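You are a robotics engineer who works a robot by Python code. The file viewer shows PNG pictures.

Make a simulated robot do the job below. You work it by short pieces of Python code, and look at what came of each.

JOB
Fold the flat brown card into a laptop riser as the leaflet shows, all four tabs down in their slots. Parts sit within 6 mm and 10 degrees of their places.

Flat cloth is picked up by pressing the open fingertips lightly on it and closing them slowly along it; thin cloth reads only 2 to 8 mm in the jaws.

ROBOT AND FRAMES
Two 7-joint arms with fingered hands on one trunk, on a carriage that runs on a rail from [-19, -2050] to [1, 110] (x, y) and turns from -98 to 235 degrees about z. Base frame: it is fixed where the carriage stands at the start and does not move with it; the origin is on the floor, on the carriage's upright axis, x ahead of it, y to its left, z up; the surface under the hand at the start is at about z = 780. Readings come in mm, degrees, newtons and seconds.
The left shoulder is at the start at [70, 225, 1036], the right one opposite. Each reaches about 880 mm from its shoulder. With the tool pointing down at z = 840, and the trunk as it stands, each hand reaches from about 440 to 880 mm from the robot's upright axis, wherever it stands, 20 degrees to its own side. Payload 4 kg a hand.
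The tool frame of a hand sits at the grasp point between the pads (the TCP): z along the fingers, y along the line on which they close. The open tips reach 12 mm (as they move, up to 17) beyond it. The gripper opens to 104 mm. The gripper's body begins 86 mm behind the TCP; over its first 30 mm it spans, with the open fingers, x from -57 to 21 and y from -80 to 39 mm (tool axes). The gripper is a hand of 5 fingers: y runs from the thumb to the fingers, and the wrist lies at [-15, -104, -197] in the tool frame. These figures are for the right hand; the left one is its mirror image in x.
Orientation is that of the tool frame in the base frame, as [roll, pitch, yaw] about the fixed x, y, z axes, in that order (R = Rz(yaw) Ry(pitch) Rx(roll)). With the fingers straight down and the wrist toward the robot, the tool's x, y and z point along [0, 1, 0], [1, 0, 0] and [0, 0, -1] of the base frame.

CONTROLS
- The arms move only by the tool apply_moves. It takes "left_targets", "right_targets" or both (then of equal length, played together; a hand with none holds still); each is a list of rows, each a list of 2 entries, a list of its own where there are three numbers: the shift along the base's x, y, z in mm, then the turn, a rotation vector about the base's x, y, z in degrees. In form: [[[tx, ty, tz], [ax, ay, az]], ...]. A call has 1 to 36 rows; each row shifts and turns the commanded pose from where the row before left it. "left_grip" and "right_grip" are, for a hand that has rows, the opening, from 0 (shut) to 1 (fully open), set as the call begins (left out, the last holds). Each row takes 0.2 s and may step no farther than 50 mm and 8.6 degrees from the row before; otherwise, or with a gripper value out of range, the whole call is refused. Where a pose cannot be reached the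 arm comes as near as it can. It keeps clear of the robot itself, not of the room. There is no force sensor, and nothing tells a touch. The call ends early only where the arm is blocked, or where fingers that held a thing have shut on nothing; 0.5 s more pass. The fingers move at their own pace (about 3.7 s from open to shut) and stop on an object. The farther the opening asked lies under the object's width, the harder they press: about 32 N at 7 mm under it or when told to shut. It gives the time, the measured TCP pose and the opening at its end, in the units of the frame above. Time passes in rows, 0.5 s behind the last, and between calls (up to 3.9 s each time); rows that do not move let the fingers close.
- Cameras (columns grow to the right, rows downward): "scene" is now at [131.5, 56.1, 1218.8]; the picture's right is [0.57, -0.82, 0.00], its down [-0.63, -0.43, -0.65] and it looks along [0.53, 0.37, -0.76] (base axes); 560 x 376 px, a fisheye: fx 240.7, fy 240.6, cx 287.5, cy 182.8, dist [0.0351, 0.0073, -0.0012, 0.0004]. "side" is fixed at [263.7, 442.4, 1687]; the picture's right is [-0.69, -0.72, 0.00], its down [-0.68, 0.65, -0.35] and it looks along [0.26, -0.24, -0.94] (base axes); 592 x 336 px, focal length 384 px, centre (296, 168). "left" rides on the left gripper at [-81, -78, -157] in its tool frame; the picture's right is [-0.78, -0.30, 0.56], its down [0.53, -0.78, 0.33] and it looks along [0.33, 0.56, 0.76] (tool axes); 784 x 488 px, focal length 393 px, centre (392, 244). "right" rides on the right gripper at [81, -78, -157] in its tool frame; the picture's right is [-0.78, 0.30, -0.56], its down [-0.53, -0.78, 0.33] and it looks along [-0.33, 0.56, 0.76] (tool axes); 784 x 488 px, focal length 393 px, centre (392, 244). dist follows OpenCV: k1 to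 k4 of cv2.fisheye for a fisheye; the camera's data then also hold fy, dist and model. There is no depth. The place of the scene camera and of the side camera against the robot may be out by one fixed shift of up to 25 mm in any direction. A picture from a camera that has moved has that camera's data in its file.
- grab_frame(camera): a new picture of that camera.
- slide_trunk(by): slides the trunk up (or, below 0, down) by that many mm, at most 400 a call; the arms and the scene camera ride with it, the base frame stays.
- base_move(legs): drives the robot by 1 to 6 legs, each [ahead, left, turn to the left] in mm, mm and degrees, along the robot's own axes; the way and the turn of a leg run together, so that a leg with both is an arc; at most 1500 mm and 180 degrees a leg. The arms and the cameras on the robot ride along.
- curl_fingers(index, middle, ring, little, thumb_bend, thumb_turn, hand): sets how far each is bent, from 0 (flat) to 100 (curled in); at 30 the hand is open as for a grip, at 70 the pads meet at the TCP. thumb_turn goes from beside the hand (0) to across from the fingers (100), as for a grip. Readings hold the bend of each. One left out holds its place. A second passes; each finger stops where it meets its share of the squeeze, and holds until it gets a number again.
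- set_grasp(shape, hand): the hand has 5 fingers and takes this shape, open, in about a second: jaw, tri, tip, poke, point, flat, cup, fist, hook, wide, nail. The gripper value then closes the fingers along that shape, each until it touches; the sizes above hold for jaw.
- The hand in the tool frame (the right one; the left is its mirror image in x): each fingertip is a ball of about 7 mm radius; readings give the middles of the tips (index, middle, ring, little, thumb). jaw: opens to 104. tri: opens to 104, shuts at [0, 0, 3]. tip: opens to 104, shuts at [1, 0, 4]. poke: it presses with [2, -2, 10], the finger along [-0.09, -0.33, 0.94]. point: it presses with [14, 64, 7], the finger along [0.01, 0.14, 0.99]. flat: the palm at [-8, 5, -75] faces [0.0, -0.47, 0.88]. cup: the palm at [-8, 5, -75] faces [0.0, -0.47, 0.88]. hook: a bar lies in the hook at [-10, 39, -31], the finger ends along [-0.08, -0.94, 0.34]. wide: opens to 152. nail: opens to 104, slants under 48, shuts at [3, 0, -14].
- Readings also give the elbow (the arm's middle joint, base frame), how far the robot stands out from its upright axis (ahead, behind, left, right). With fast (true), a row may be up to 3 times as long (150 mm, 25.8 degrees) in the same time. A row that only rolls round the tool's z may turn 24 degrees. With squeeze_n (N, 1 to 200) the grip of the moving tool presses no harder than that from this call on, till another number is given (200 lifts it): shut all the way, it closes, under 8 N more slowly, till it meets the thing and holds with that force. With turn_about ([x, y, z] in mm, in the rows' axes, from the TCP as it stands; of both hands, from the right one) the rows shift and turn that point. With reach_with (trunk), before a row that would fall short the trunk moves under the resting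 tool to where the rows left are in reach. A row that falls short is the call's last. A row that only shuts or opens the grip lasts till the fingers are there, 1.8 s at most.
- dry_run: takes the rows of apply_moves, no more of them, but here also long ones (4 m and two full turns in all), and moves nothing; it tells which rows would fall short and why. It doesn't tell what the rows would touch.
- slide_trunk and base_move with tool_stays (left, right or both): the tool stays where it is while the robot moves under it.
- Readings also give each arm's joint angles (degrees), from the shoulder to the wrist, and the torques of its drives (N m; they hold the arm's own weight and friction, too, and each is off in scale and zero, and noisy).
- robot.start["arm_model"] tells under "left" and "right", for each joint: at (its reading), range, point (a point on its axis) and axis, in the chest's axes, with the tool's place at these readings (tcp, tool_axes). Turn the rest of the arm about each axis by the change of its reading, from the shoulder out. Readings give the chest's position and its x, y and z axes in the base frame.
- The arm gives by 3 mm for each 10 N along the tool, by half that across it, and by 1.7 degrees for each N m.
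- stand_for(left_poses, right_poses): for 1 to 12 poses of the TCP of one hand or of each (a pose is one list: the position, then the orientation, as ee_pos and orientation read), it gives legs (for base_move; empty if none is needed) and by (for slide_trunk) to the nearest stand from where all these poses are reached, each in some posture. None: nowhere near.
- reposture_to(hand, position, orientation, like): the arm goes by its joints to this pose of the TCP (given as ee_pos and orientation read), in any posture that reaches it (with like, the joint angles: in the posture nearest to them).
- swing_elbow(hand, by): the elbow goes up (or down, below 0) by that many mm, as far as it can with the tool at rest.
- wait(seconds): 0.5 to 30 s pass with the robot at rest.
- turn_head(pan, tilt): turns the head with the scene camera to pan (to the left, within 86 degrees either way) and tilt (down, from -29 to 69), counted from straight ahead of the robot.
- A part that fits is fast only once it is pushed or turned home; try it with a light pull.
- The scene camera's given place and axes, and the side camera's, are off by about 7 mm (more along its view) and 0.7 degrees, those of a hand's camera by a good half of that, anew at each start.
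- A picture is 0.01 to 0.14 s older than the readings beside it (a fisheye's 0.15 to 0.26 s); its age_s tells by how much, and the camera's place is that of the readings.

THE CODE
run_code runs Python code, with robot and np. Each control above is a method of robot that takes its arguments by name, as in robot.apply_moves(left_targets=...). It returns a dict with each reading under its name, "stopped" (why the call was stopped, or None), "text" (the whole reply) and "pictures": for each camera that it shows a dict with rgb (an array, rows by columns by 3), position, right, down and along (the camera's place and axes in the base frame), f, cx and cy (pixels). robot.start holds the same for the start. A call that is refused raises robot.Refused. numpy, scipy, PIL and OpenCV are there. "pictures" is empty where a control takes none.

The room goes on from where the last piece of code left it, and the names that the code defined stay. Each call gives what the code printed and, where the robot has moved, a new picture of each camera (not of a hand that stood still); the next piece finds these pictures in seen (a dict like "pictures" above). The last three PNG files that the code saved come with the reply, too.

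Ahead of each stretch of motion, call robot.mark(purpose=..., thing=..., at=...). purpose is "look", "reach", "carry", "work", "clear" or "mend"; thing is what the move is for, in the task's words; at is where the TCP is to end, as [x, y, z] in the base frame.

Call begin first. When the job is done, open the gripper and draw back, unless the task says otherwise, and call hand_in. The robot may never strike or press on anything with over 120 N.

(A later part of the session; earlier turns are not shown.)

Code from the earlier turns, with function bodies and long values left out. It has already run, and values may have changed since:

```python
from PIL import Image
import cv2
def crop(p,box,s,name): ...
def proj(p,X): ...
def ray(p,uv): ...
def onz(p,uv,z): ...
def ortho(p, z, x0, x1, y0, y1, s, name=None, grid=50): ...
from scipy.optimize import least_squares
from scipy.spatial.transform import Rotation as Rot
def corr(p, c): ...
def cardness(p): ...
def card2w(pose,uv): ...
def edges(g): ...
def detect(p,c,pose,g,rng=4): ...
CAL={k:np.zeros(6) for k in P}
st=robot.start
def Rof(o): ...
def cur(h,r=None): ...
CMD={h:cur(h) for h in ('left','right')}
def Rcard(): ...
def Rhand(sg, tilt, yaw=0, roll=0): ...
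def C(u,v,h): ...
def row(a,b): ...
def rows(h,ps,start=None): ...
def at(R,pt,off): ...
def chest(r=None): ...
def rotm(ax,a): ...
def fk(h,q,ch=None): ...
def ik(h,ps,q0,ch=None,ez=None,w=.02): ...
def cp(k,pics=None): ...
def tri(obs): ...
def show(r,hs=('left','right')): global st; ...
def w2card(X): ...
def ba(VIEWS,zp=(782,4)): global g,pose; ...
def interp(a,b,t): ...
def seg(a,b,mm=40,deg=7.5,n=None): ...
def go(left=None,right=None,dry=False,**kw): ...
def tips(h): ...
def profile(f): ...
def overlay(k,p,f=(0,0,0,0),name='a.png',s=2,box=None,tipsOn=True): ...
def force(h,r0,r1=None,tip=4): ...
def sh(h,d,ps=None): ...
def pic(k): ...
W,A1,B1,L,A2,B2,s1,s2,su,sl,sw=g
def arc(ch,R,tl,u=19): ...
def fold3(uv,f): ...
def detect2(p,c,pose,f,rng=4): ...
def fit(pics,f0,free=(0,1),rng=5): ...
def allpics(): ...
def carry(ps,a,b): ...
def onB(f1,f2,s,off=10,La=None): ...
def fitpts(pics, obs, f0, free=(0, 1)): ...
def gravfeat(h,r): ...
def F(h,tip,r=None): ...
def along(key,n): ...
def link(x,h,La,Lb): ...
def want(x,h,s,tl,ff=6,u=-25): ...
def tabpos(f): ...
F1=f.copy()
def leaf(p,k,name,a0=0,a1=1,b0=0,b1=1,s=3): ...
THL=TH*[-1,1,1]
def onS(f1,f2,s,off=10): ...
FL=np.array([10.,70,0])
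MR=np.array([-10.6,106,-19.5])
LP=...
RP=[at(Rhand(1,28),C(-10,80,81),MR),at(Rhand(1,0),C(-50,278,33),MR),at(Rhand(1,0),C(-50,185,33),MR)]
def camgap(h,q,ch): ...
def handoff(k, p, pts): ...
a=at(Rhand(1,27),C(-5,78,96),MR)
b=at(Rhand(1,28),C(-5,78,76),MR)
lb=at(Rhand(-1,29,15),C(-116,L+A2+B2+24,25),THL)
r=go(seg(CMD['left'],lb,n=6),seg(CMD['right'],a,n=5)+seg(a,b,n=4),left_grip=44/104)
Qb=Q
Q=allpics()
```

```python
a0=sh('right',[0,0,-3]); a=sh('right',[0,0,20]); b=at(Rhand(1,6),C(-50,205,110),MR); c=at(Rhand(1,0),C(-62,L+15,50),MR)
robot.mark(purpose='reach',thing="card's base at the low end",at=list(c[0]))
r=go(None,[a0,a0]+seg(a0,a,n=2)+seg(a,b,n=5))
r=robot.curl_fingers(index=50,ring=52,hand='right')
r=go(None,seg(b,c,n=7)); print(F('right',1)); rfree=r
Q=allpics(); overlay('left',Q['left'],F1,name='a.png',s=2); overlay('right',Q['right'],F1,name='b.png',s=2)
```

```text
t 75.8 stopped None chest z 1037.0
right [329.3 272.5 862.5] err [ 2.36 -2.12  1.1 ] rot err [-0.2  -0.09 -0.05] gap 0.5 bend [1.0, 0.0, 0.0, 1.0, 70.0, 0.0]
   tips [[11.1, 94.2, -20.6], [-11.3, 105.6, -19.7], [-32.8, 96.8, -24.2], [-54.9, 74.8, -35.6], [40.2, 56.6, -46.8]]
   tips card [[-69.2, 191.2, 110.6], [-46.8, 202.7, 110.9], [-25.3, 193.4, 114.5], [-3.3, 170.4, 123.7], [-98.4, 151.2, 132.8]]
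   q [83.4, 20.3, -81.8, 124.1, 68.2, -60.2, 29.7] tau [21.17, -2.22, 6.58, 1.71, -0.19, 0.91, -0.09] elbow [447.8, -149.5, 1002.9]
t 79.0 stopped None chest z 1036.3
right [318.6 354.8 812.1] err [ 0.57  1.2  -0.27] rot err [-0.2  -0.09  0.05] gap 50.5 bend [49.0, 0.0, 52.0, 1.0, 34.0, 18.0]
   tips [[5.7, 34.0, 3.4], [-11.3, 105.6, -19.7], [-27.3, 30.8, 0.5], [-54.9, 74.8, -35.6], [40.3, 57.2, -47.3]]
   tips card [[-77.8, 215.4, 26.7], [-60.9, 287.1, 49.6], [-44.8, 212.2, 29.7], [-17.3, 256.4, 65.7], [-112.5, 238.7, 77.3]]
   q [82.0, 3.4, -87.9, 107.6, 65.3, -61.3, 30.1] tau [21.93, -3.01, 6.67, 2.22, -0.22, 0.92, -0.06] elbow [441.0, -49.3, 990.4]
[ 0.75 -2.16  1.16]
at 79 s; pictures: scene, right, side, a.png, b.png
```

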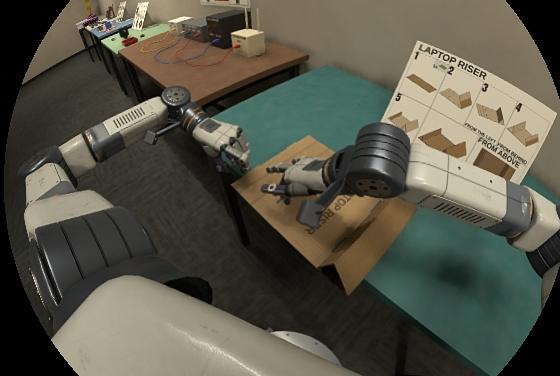

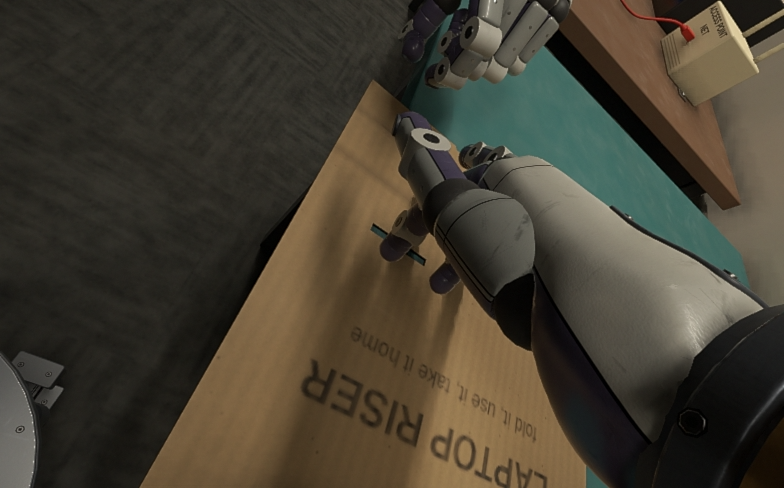

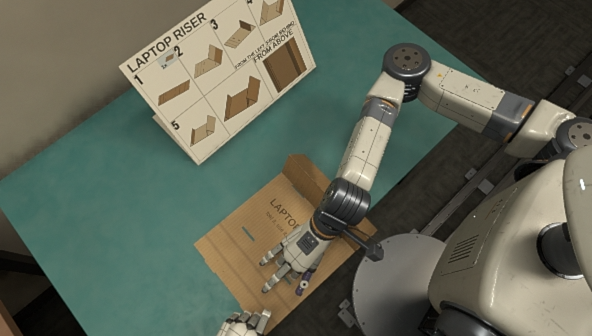

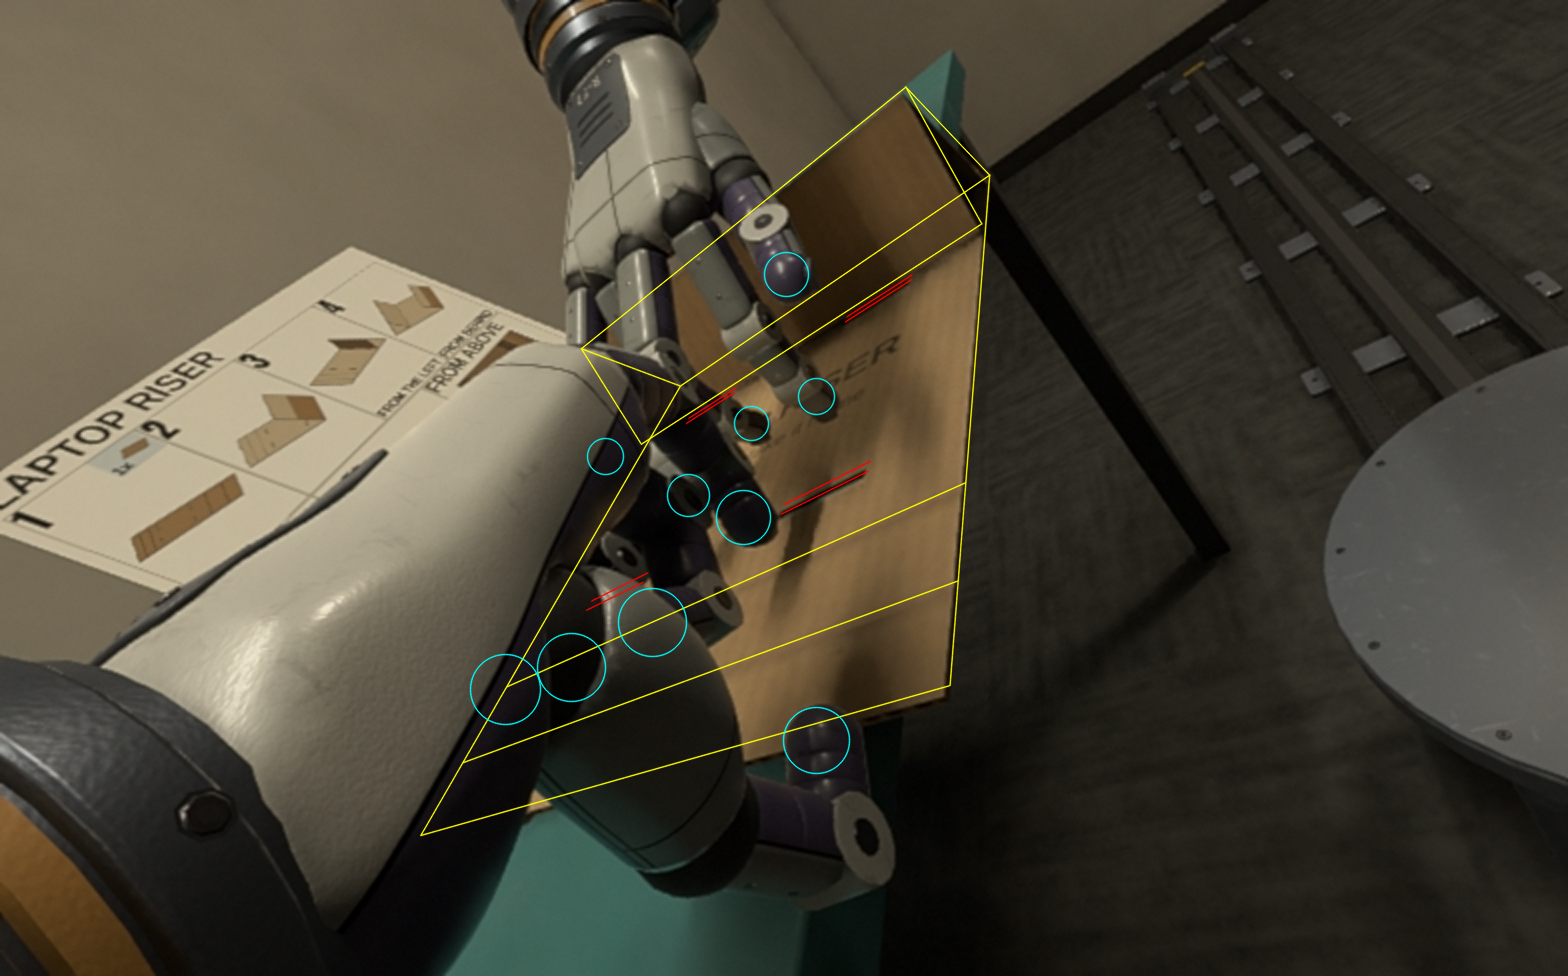

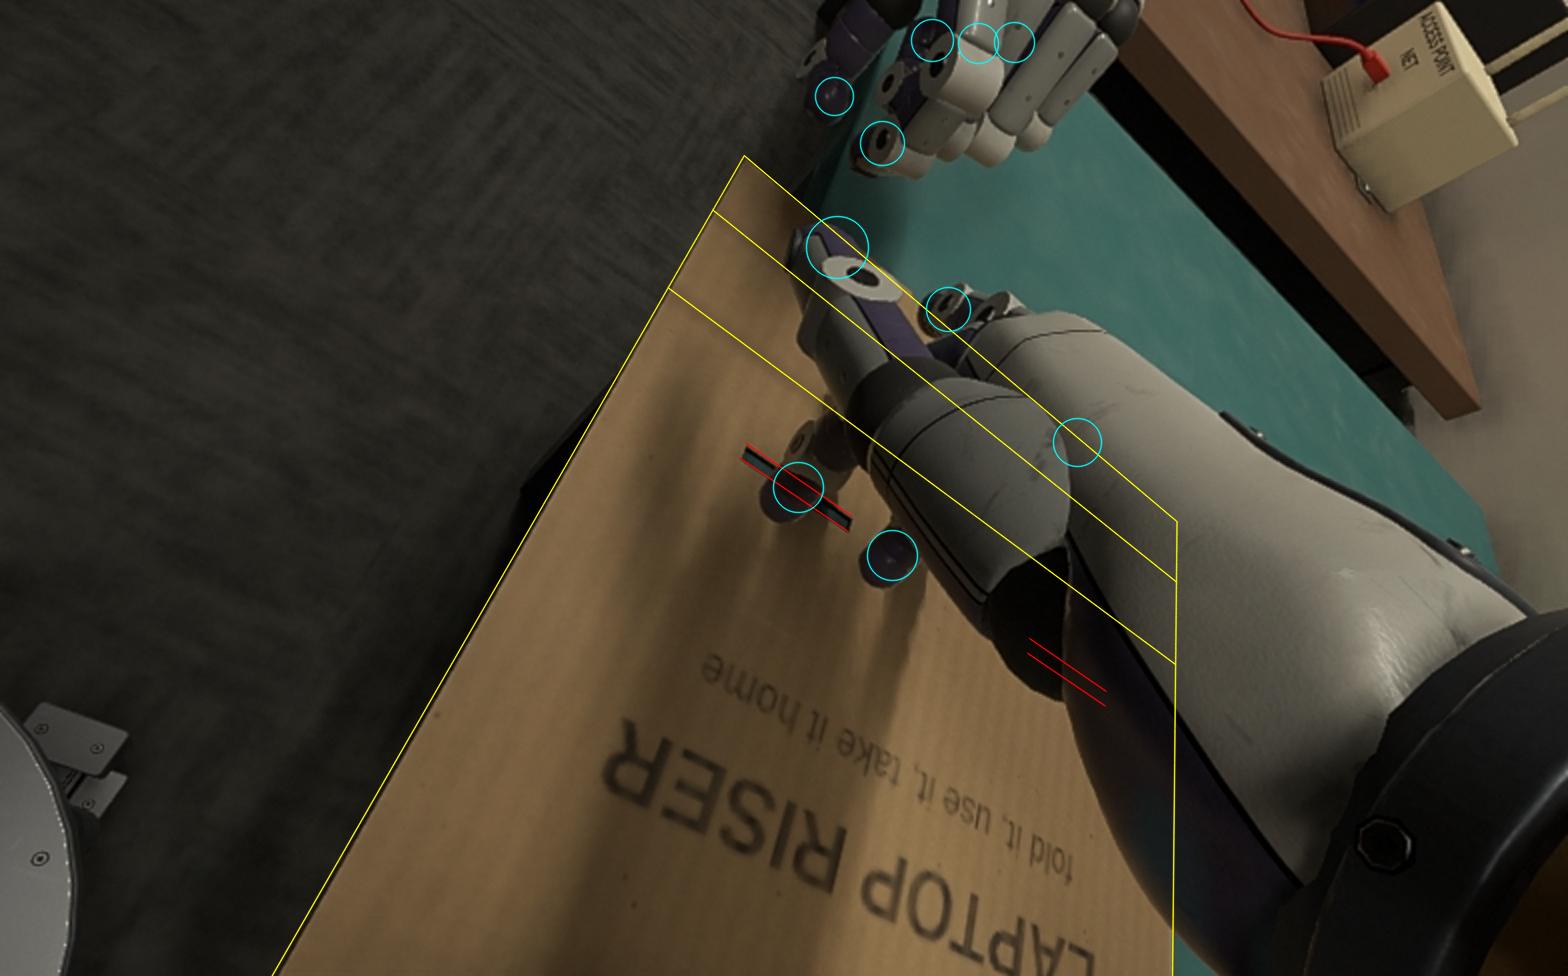

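```python
d=at(Rhand(1,0,0,5),C(-62,L+14,22),MR)
rp=seg(CMD['right'],d,n=5)
E2=L+A2+B2
a=at(Rhand(-1,30,15),C(-116,E2+22,-6),THL); b=at(Rhand(-1,31,15),C(-116,E2+13,-18),THL); c=at(Rhand(-1,31,15),C(-116,E2-7,-18),THL)
lp=seg(CMD['left'],a,n=3)+[b]+seg(b,c,n=2)
for f1,u in [(0,-116),(8,-115),(16,-112),(24,-105),(32,-95),(39,-83),(45,-72),(50,-64)]:
    lp.append(at(Rhand(-1,31,15+f1/10),C(u,*(onS(f1,min(f1/2,7),25)+[1.5,0])),THL))
robot.mark(purpose='work',thing="card's low wall: thumb under it and fold it up",at=list(lp[-1][0]))
r=go(lp,rp); print(F('left',4),force('right',rfree,tip=0))
Q=allpics(); ff=(*F1[:2],50,7); overlay('left',Q['left'],ff,name='a.png',s=1.5); overlay('right',Q['right'],ff,name='b.png',s=3,box=(200,0,600,320)); overlay('scene',Q['scene'],ff,name='c.png',s=7,box=(190,90,340,220))
```

```text
t 82.2 stopped None chest z 1036.1
left [343.3 466.8 831.9] err [ 0.21  3.93 -0.1 ] rot err [-0.13 -0.57  0.15] gap 43.4 bend [62.0, 93.0, 95.0, 96.0, 42.0, 100.0]
   tips [[-1.0, 28.8, -14.8], [8.9, -3.7, -47.0], [24.9, -7.1, -54.7], [36.1, -7.3, -61.8], [-0.3, -28.2, -15.2]]
   tips card [[-47.1, 278.0, 77.6], [-53.3, 323.1, 88.3], [-40.7, 335.1, 93.3], [-31.5, 342.6, 99.4], [-63.1, 324.2, 48.4]]
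   q [-9.2, 75.3, 5.4, 106.5, 141.5, -69.4, -81.5] tau [9.29, 12.44, 7.43, 2.78, 1.86, 0.3, 0.14] elbow [-19.6, 658.2, 948.5]
right [318.2 356.1 792.9] err [1.87 3.44 7.53] rot err [ 1.38 -0.36 -0.17] gap 52.1 bend [53.0, 0.0, 49.0, 1.0, 34.0, 18.0]
   tips [[6.1, 28.9, 3.8], [-11.3, 105.6, -19.7], [-29.2, 35.8, -0.3], [-54.9, 74.8, -35.6], [40.3, 57.2, -47.3]]
   tips card [[-78.8, 211.7, 8.4], [-59.3, 287.8, 32.3], [-43.3, 218.4, 9.8], [-14.7, 256.6, 43.8], [-108.7, 238.8, 62.9]]
   q [78.2, 5.1, -88.1, 106.1, 66.5, -57.1, 27.8] tau [15.36, -3.46, 0.76, 1.6, 0.56, -1.1, -0.21] elbow [438.8, -61.3, 962.9]
[-0.56  1.43 -4.1 ] [ 2.31  0.75 14.19]
at 82 s; pictures: scene, right, left, side, a.png, b.png, c.png
```

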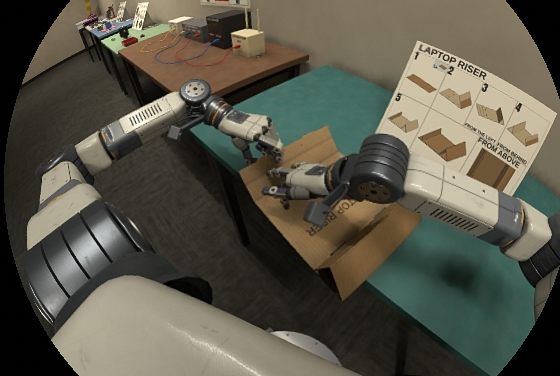

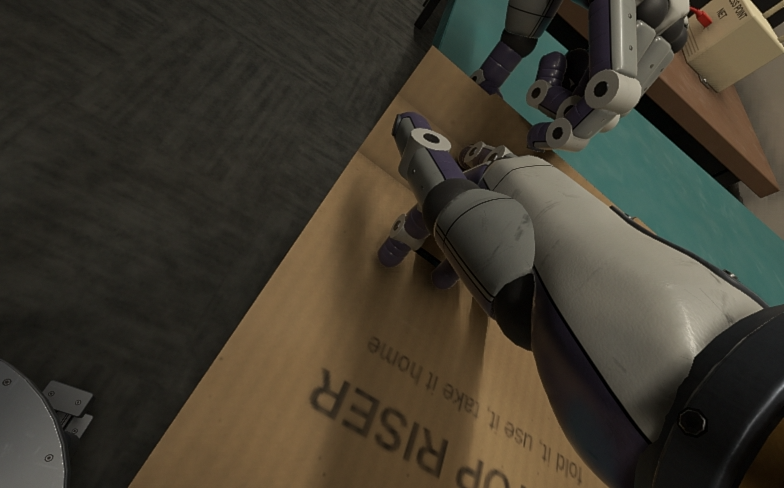

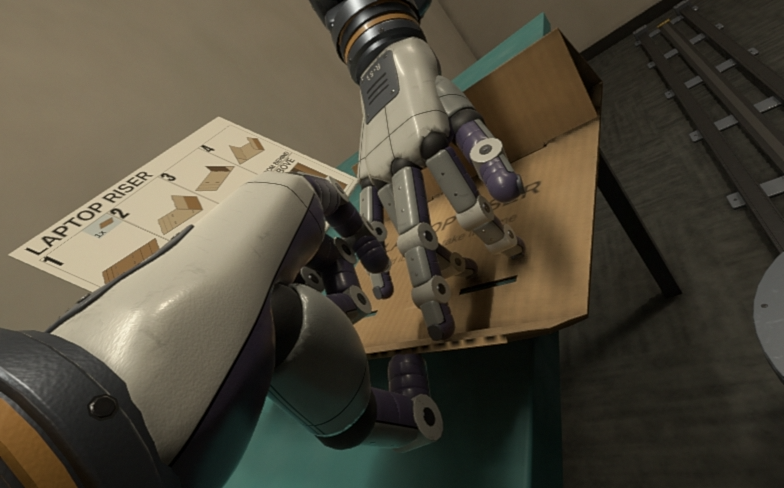

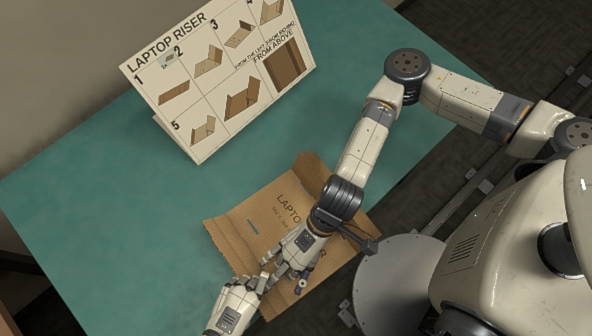

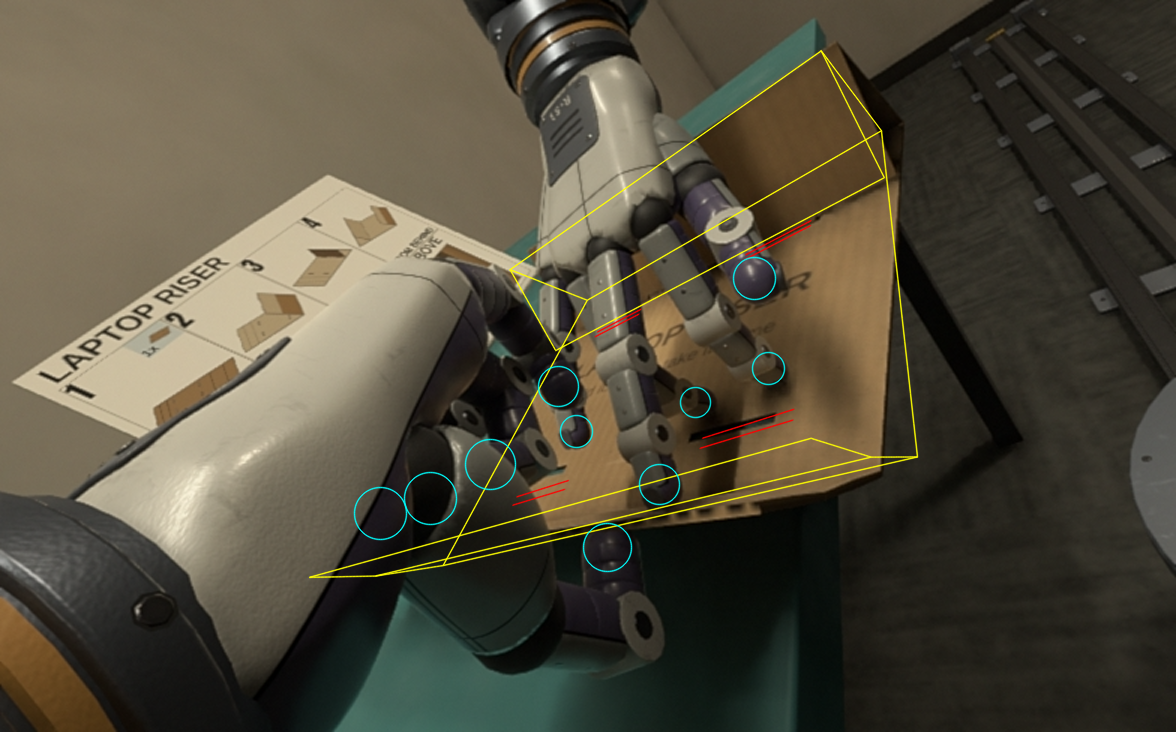

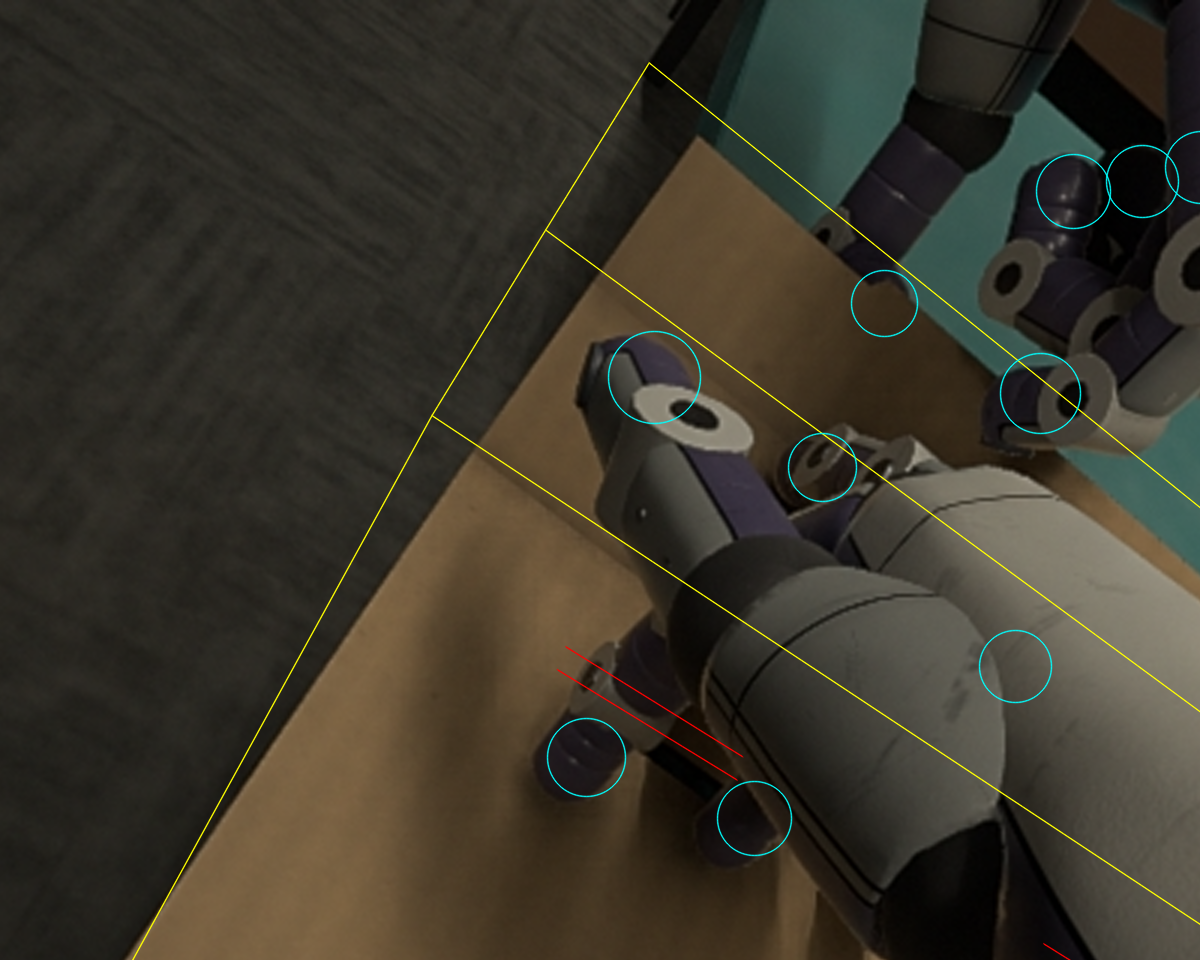

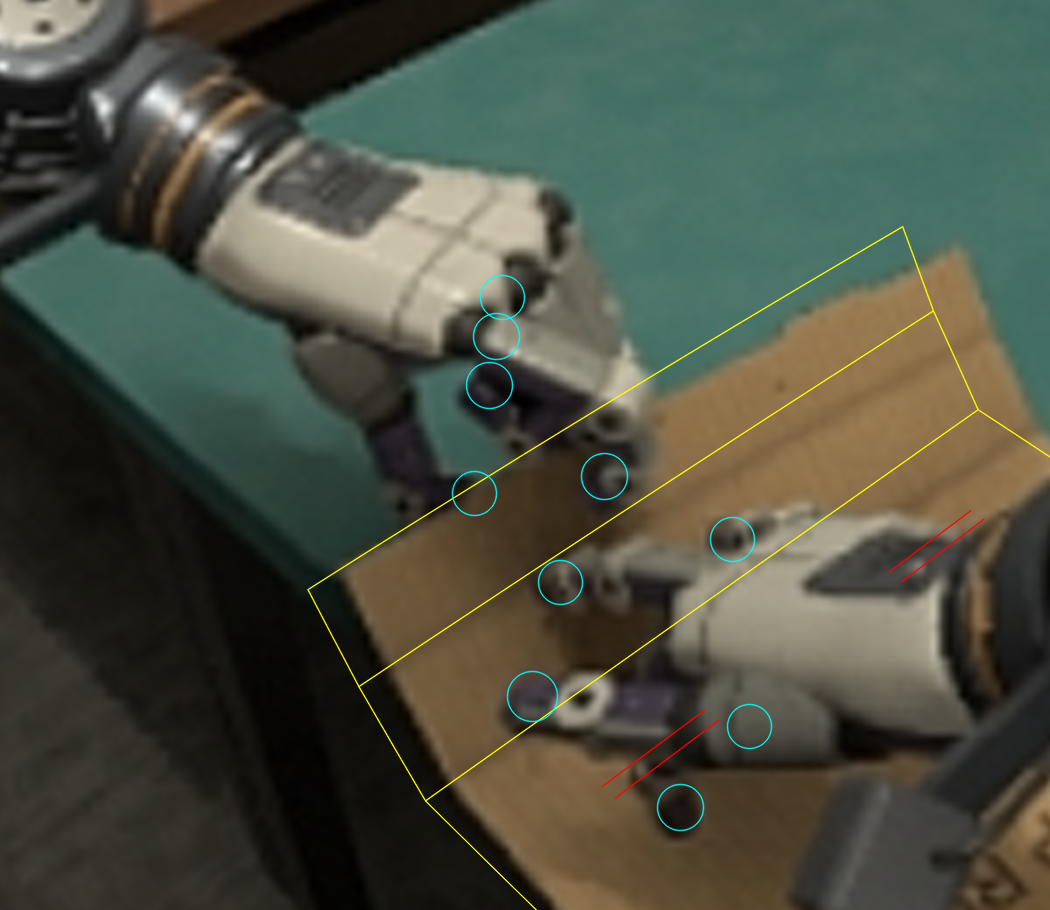

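```python
obs=[('scene',-1,5,(239.3,172)),('scene',1,5,(327,125)),('scene',-1,2,(343,300)),('side',1,5,(202,221)),('side',-1,3,(267,322)),('right',-1,5,(432.5,45)),('right',-1,3,(359,150)),('left',-1,3,(587,317)),('left',-1,1,(558,28))]
pose,f=fitpts(Q,obs,(*F1[:2],45,7),free=(2,3)); pose,f=fit({k:Q[k] for k in ('scene','side','right')},f,free=(2,3),rng=3)
show(st); overlay('left',Q['left'],f,name='a.png',s=3,box=(330,180,650,460)); overlay('scene',Q['scene'],f,name='c.png',s=5,box=(190,90,430,310))
```

```text
res [ -0.4  -0.4   0.1   0.6  -1.   -1.3  -0.   -0.3  26.2 -18.6  -0.3  -0.1   0.6  -1.5   0.1  -0.7  -0.5   0.1] 
pose [371.13 164.27 781.87  -7.03] fold [124.34 124.84  29.91  41.02] [[76.0, 3.4], [49.6, 72.7], [0.0, 0.0], [271.2, 0.0], [307.2, 20.7], [318.4, 53.0]]
{'scene': 39, 'side': 62, 'right': 7} rms 1.59 pose [368.59 161.65 781.87  -7.5 ] fold [124.34 124.84  33.28  25.24] profile [[76.0, 3.4], [49.6, 72.7], [0.0, 0.0], [271.2, 0.0], [305.9, 22.8], [323.8, 51.9]]
t 82.2 stopped None chest z 1036.1
left [343.3 466.8 831.9] err [ 0.21  3.93 -0.1 ] rot err [-0.13 -0.57  0.15] gap 43.4 bend [62.0, 93.0, 95.0, 96.0, 42.0, 100.0]
   tips [[-1.0, 28.8, -14.8], [8.9, -3.7, -47.0], [24.9, -7.1, -54.7], [36.1, -7.3, -61.8], [-0.3, -28.2, -15.2]]
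   tips card [[-58.8, 283.4, 77.6], [-69.0, 327.8, 88.3], [-57.5, 340.9, 93.3], [-49.1, 349.2, 99.4], [-78.9, 328.0, 48.4]]
   q [-9.2, 75.3, 5.4, 106.5, 141.5, -69.4, -81.5] tau [9.29, 12.44, 7.43, 2.78, 1.86, 0.3, 0.14] elbow [-19.6, 658.2, 948.5]
right [318.2 356.1 792.9] err [1.87 3.44 7.53] rot err [ 1.38 -0.36 -0.17] gap 52.1 bend [53.0, 0.0, 49.0, 1.0, 34.0, 18.0]
   tips [[6.1, 28.9, 3.8], [-11.3, 105.6, -19.7], [-29.2, 35.8, -0.3], [-54.9, 74.8, -35.6], [40.3, 57.2, -47.3]]
   tips card [[-84.3, 214.5, 8.4], [-71.8, 292.0, 32.3], [-49.5, 224.5, 9.8], [-24.5, 265.0, 43.8], [-116.4, 238.7, 62.9]]
   q [78.2, 5.1, -88.1, 106.1, 66.5, -57.1, 27.8] tau [15.36, -3.46, 0.76, 1.6, 0.56, -1.1, -0.21] elbow [438.8, -61.3, 962.9]
at 82 s; pictures: a.png, c.png
```

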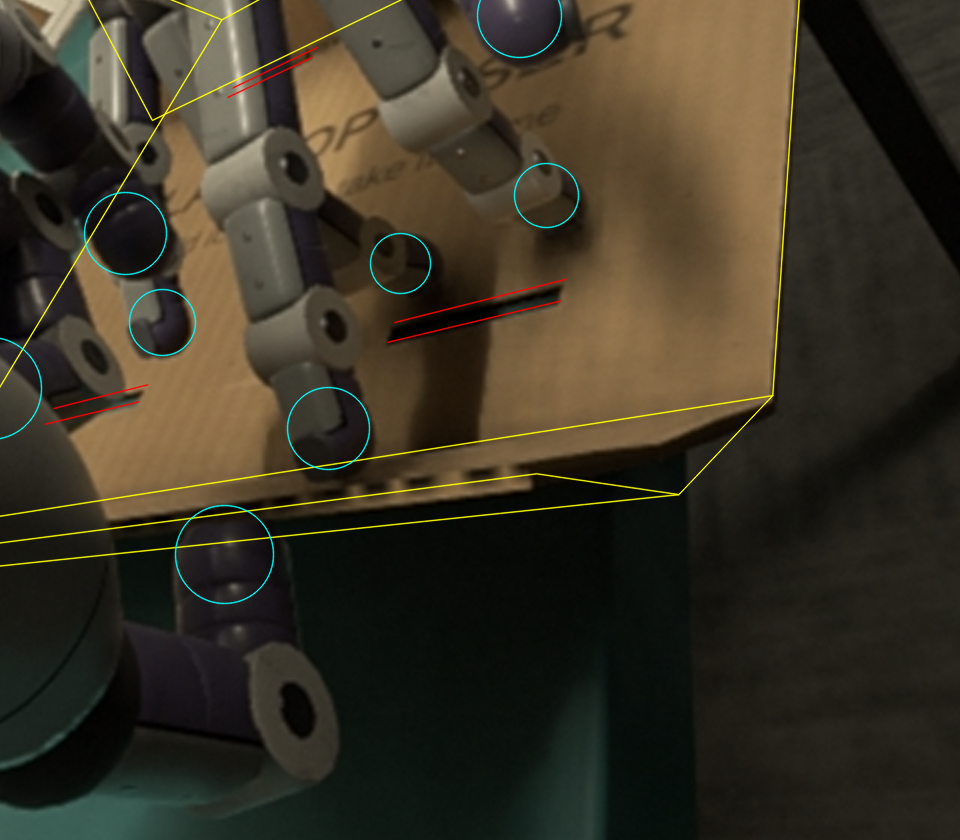

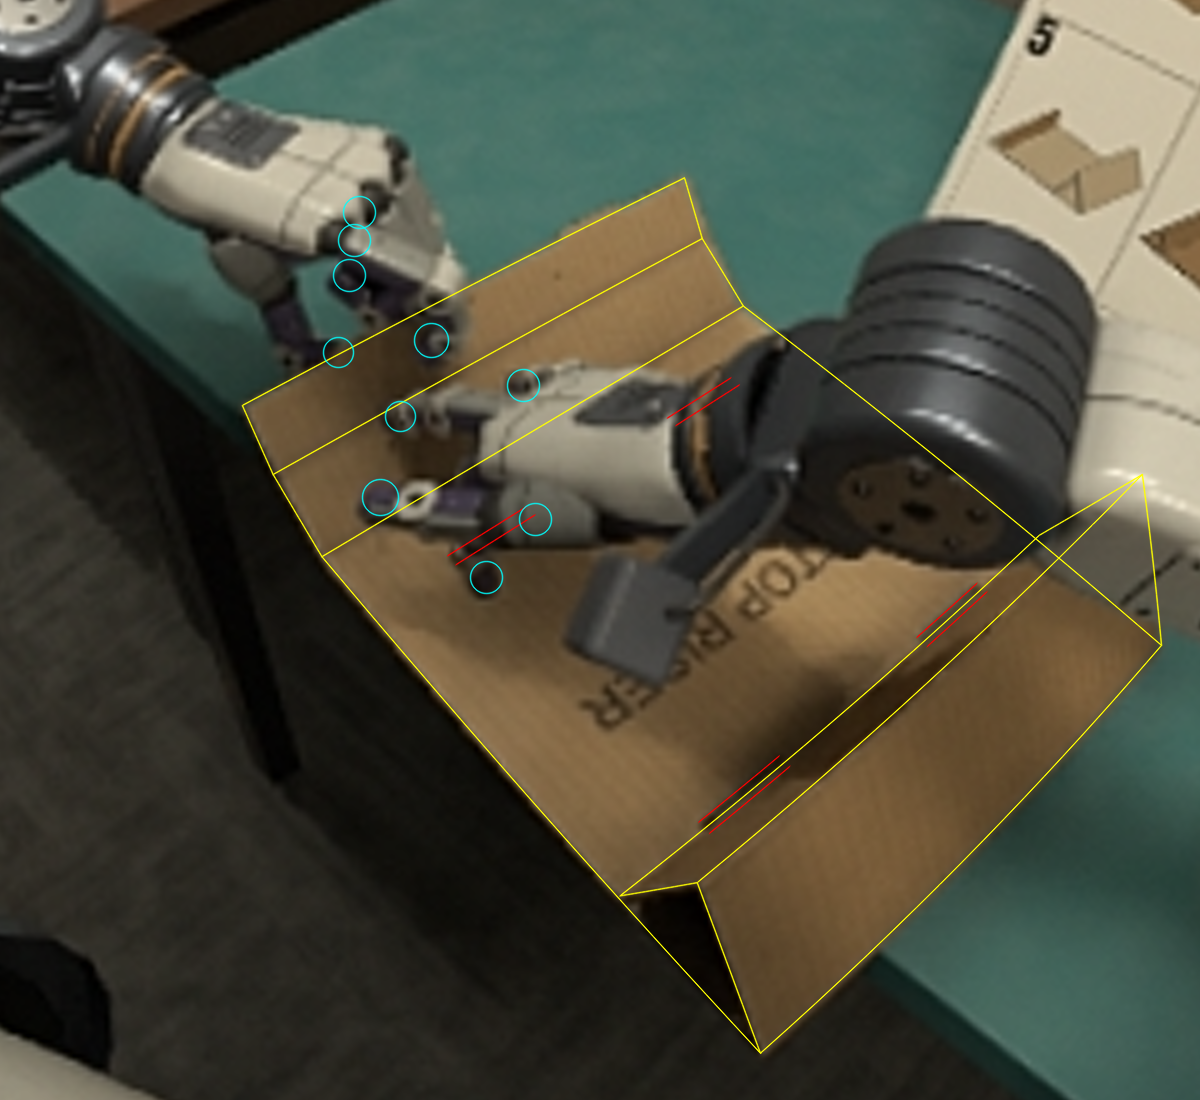

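```python
obs=[o for o in obs if o[3]!=(267,322)]+[('left',-1,4,(551,330)),('left',-1,5,(508,339))]
pose,f=fitpts(Q,obs,(*F1[:2],45,7),free=(2,3))
tl_=w2card(CMD['left'][0]+CMD['left'][1].apply(THL)); print(tl_,onS(f[2],f[3],25))
robot.mark(purpose='work',thing="card's low flap: fold it over",at=list(C(-55,260,60)))
r=robot.curl_fingers(middle=4,hand='right'); show(r,['right']); print(force('right',rfree,tip=0))
lp=[]
for f1,f2,tl,yw in [(46,14,31,24),(47,24,31,23),(48,34,32,22),(49,44,33,21),(50,54,34,20)]:
    lp.append(at(Rhand(-1,tl,yw),C(-75,*(onS(f1,f2,25)+[1,-1])),THL)); print(onS(f1,f2,25))
r=go(lp,seg(CMD['right'],sh('right',[0,0,-3]),n=2)); print(F('left',4),force('right',rfree,tip=0))
Q=allpics(); ff=(*F1[:2],50,54); overlay('left',Q['left'],ff,name='a.png',s=3,box=(330,180,650,460)); overlay('right',Q['right'],ff,name='b.png',s=3,box=(250,0,600,320)); overlay('scene',Q['scene'],ff,name='c.png',s=7,box=(190,90,340,220))
```

```text
res [-0.9 -1.5 -0.2  0.3  0.2  1.1 -1.2  0.   0.5 -0.2  0.1 -0.1 -0.3 -2.7 -0.1 -0.6  0.2  0.2 -0.4 -0.3] 
pose [369.53 159.95 781.87  -7.4 ] fold [124.34 124.84  39.19   9.95] [[76.0, 3.4], [49.6, 72.7], [0.0, 0.0], [271.2, 0.0], [303.4, 26.3], [325.8, 52.1]]
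[-80.13 326.83  47.37] [327.33  38.63]
t 83.7 stopped None chest z 1035.2
right [316.4 354.  792.5] err [0.07 1.34 7.13] rot err [ 1.79 -0.16  0.29] gap 50.4 bend [51.0, 5.0, 47.0, 1.0, 34.0, 18.0]
   tips [[5.8, 32.2, 3.1], [-11.3, 100.4, -13.4], [-26.9, 37.2, 0.0], [-54.9, 74.8, -35.6], [40.3, 57.2, -47.3]]
   tips card [[-86.8, 217.1, 9.0], [-74.8, 286.3, 26.2], [-54.5, 225.2, 9.5], [-27.2, 264.5, 43.7], [-118.9, 237.5, 63.0]]
   q [77.9, 5.3, -88.2, 106.4, 66.4, -56.7, 27.4] tau [17.78, -1.97, 2.09, 0.36, -0.07, -1.06, -0.19] elbow [436.2, -62.7, 965.1]
[-1.09  0.87 11.12]
[321.23  46.56]
[317.13  50.79]
[312.39  54.26]
[307.14  56.87]
[301.56  58.53]
t 86.2 stopped None chest z 1035.6
left [342.6 440.1 844.5] err [0.46 2.62 0.6 ] rot err [0.2  0.04 0.1 ] gap 43.5 bend [62.0, 93.0, 95.0, 96.0, 41.0, 100.0]
   tips [[-1.0, 28.8, -14.8], [8.9, -3.7, -47.0], [24.9, -7.1, -54.7], [36.1, -7.3, -61.8], [-0.8, -29.0, -15.5]]
   tips card [[-58.3, 259.3, 90.9], [-64.5, 304.8, 99.6], [-51.9, 317.0, 104.1], [-42.8, 324.7, 109.9], [-74.8, 304.8, 59.4]]
   q [1.7, 72.7, -3.2, 107.0, 141.7, -72.8, -79.7] tau [8.04, 11.85, 6.02, 1.96, 1.12, 0.17, 0.08] elbow [-4.8, 655.6, 934.0]
right [318.6 355.3 792.7] err [ 2.27  2.64 10.33] rot err [ 1.89 -0.18 -0.31] gap 50.7 bend [50.0, 4.0, 52.0, 1.0, 34.0, 18.0]
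   tips [[6.8, 32.5, 4.8], [-10.4, 101.0, -15.9], [-27.4, 30.8, 0.0], [-54.9, 74.8, -35.6], [40.3, 57.2, -47.3]]
   tips card [[-85.6, 219.1, 7.7], [-72.5, 288.2, 29.1], [-51.1, 220.2, 9.5], [-24.4, 265.5, 44.1], [-116.3, 239.4, 63.3]]
   q [77.9, 5.4, -88.1, 106.2, 66.1, -56.8, 27.8] tau [13.11, -3.44, -1.37, 1.87, 0.71, -1.47, -0.33] elbow [440.1, -66.0, 965.3]
[ 0.19 -0.03  0.12] [ 3.53 -0.41 19.11]
at 86 s; pictures: scene, left, side, a.png, b.png, c.png
```

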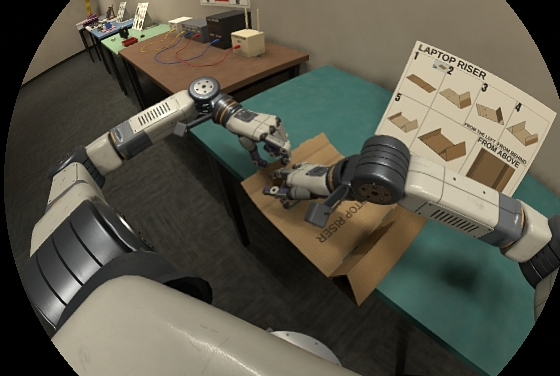

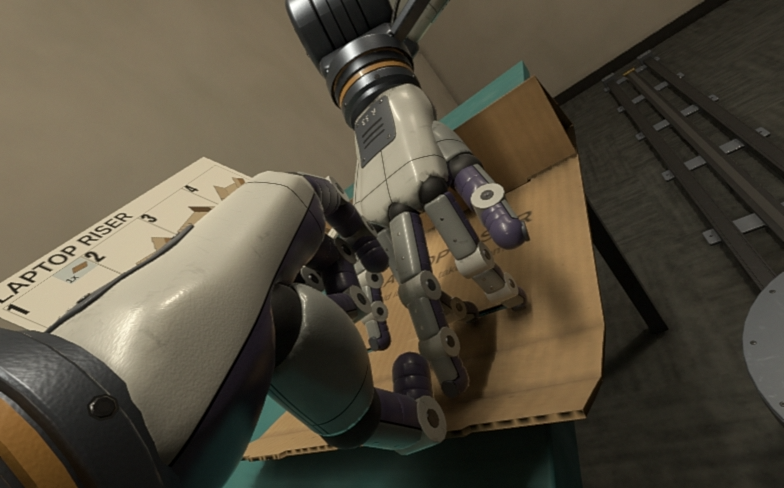

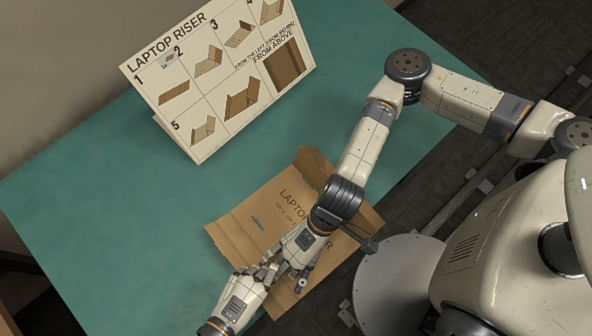

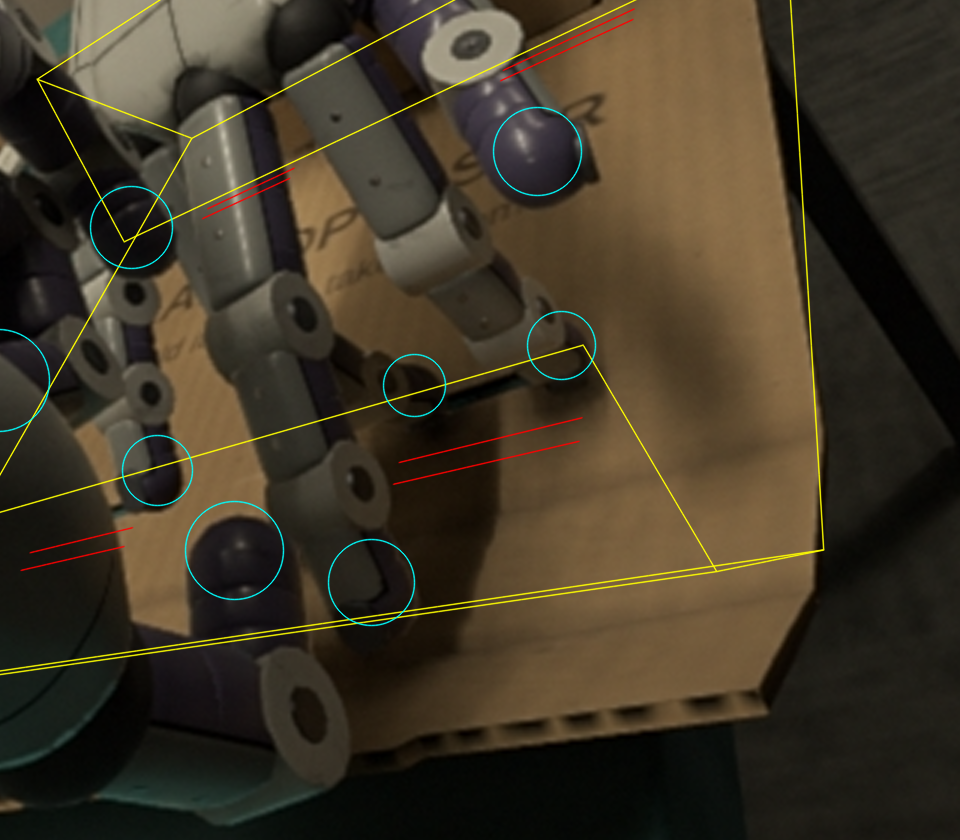

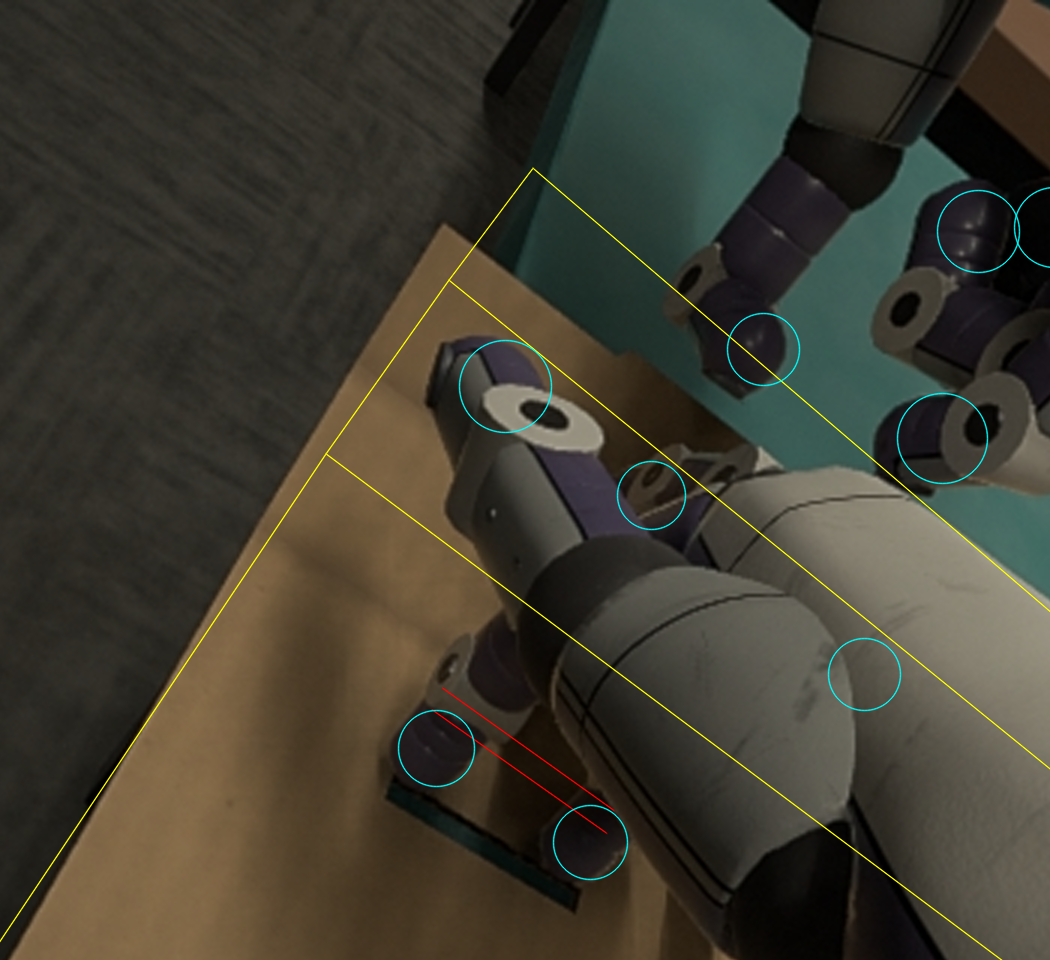

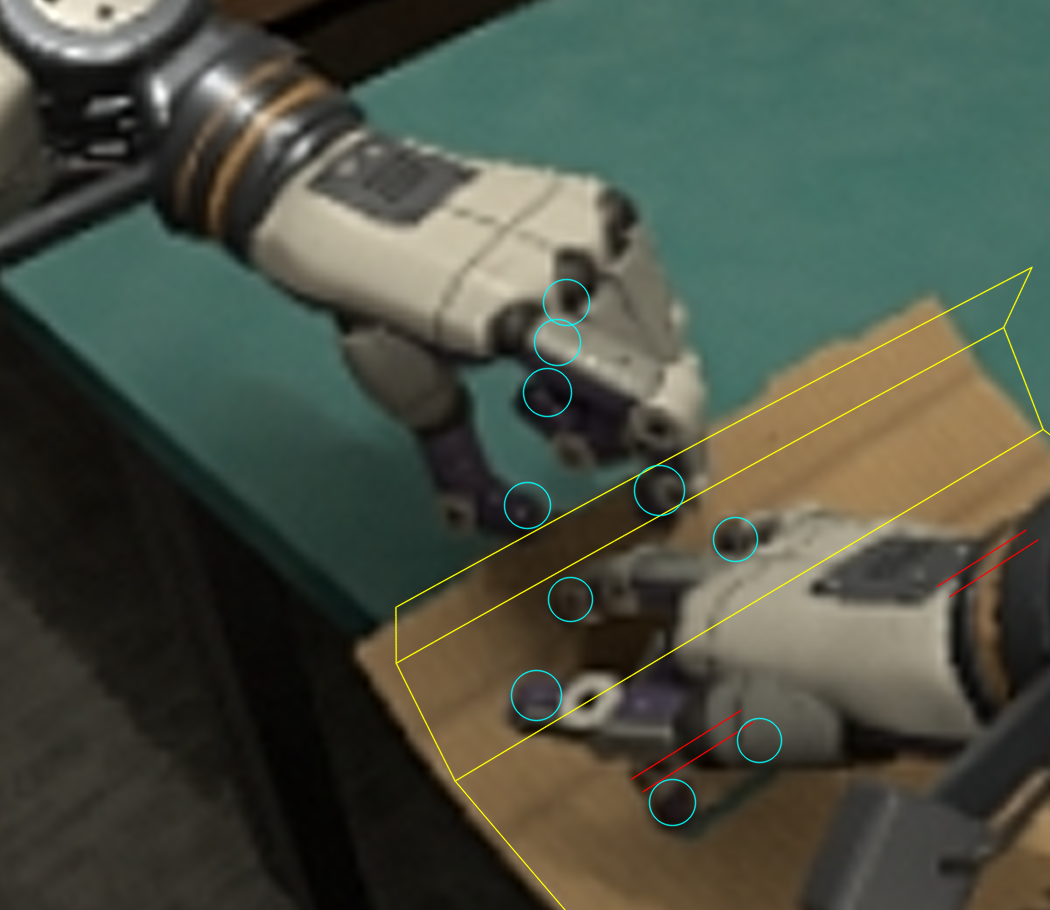

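```python
obs=[('scene',-1,5,(240.6,183)),('scene',1,5,(323.3,132)),('scene',-1,2,(359,307)),('side',1,5,(203.5,226)),('right',-1,5,(398,74.5)),('right',-1,4,(368,122.5)),('right',-1,3,(336,175)),('left',-1,3,(605,323)),('left',-1,4,(601,377)),('left',-1,5,(583,410)),('left',-1,1,(535,75))]
pose,f=fitpts(Q,obs,(*F1[:2],20,25),free=(2,3)); fit({k:Q[k] for k in ('scene','side','right')},f,free=(2,3),rng=3)
show(st); overlay('left',Q['left'],f,name='a.png',s=3,box=(330,180,650,460)); overlay('scene',Q['scene'],f,name='c.png',s=5,box=(190,90,430,320)); overlay('right',Q['right'],f,name='b.png',s=3,box=(250,0,600,320))
```

```text
res [ 0.2 -1.3  0.1  0.  -0.5 -2.1 -0.1 -0.   0.5  0.7  0.7  0.3  1.   0.2 -0.1 -1.3  1.  -0.4  1.  -0.2  0.5 -0.8] 
pose [381.64 140.83 781.87  -3.99] fold [124.34 124.84  14.61  21.26] [[76.0, 3.4], [49.6, 72.7], [0.0, 0.0], [271.2, 0.0], [311.4, 10.5], [339.1, 30.5]]
{'scene': 33, 'side': 60, 'right': 6} rms 1.51 pose [381.45 141.72 781.87  -3.75] fold [124.34 124.84  14.04  22.77] profile [[76.0, 3.4], [49.6, 72.7], [0.0, 0.0], [271.2, 0.0], [311.5, 10.1], [338.9, 30.6]]
t 86.2 stopped None chest z 1035.6
left [342.6 440.1 844.5] err [0.46 2.62 0.6 ] rot err [0.2  0.04 0.1 ] gap 43.5 bend [62.0, 93.0, 95.0, 96.0, 41.0, 100.0]
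   tips [[-1.0, 28.8, -14.8], [8.9, -3.7, -47.0], [24.9, -7.1, -54.7], [36.1, -7.3, -61.8], [-0.8, -29.0, -15.5]]
   tips card [[-56.2, 280.5, 90.9], [-59.6, 326.4, 99.6], [-46.4, 337.8, 104.1], [-36.8, 344.9, 109.9], [-69.9, 326.9, 59.4]]
   q [1.7, 72.7, -3.2, 107.0, 141.7, -72.8, -79.7] tau [8.04, 11.85, 6.02, 1.96, 1.12, 0.17, 0.08] elbow [-4.8, 655.6, 934.0]
right [318.6 355.3 792.7] err [ 2.27  2.64 10.33] rot err [ 1.89 -0.18 -0.31] gap 50.7 bend [50.0, 4.0, 52.0, 1.0, 34.0, 18.0]
   tips [[6.8, 32.5, 4.8], [-10.4, 101.0, -15.9], [-27.4, 30.8, 0.0], [-54.9, 74.8, -35.6], [40.3, 57.2, -47.3]]
   tips card [[-85.8, 242.0, 7.7], [-68.6, 310.3, 29.1], [-51.3, 241.1, 9.5], [-21.9, 284.7, 44.1], [-115.3, 264.1, 63.3]]
   q [77.9, 5.4, -88.1, 106.2, 66.1, -56.8, 27.8] tau [13.11, -3.44, -1.37, 1.87, 0.71, -1.47, -0.33] elbow [440.1, -66.0, 965.3]
at 86 s; pictures: a.png, c.png, b.png
```

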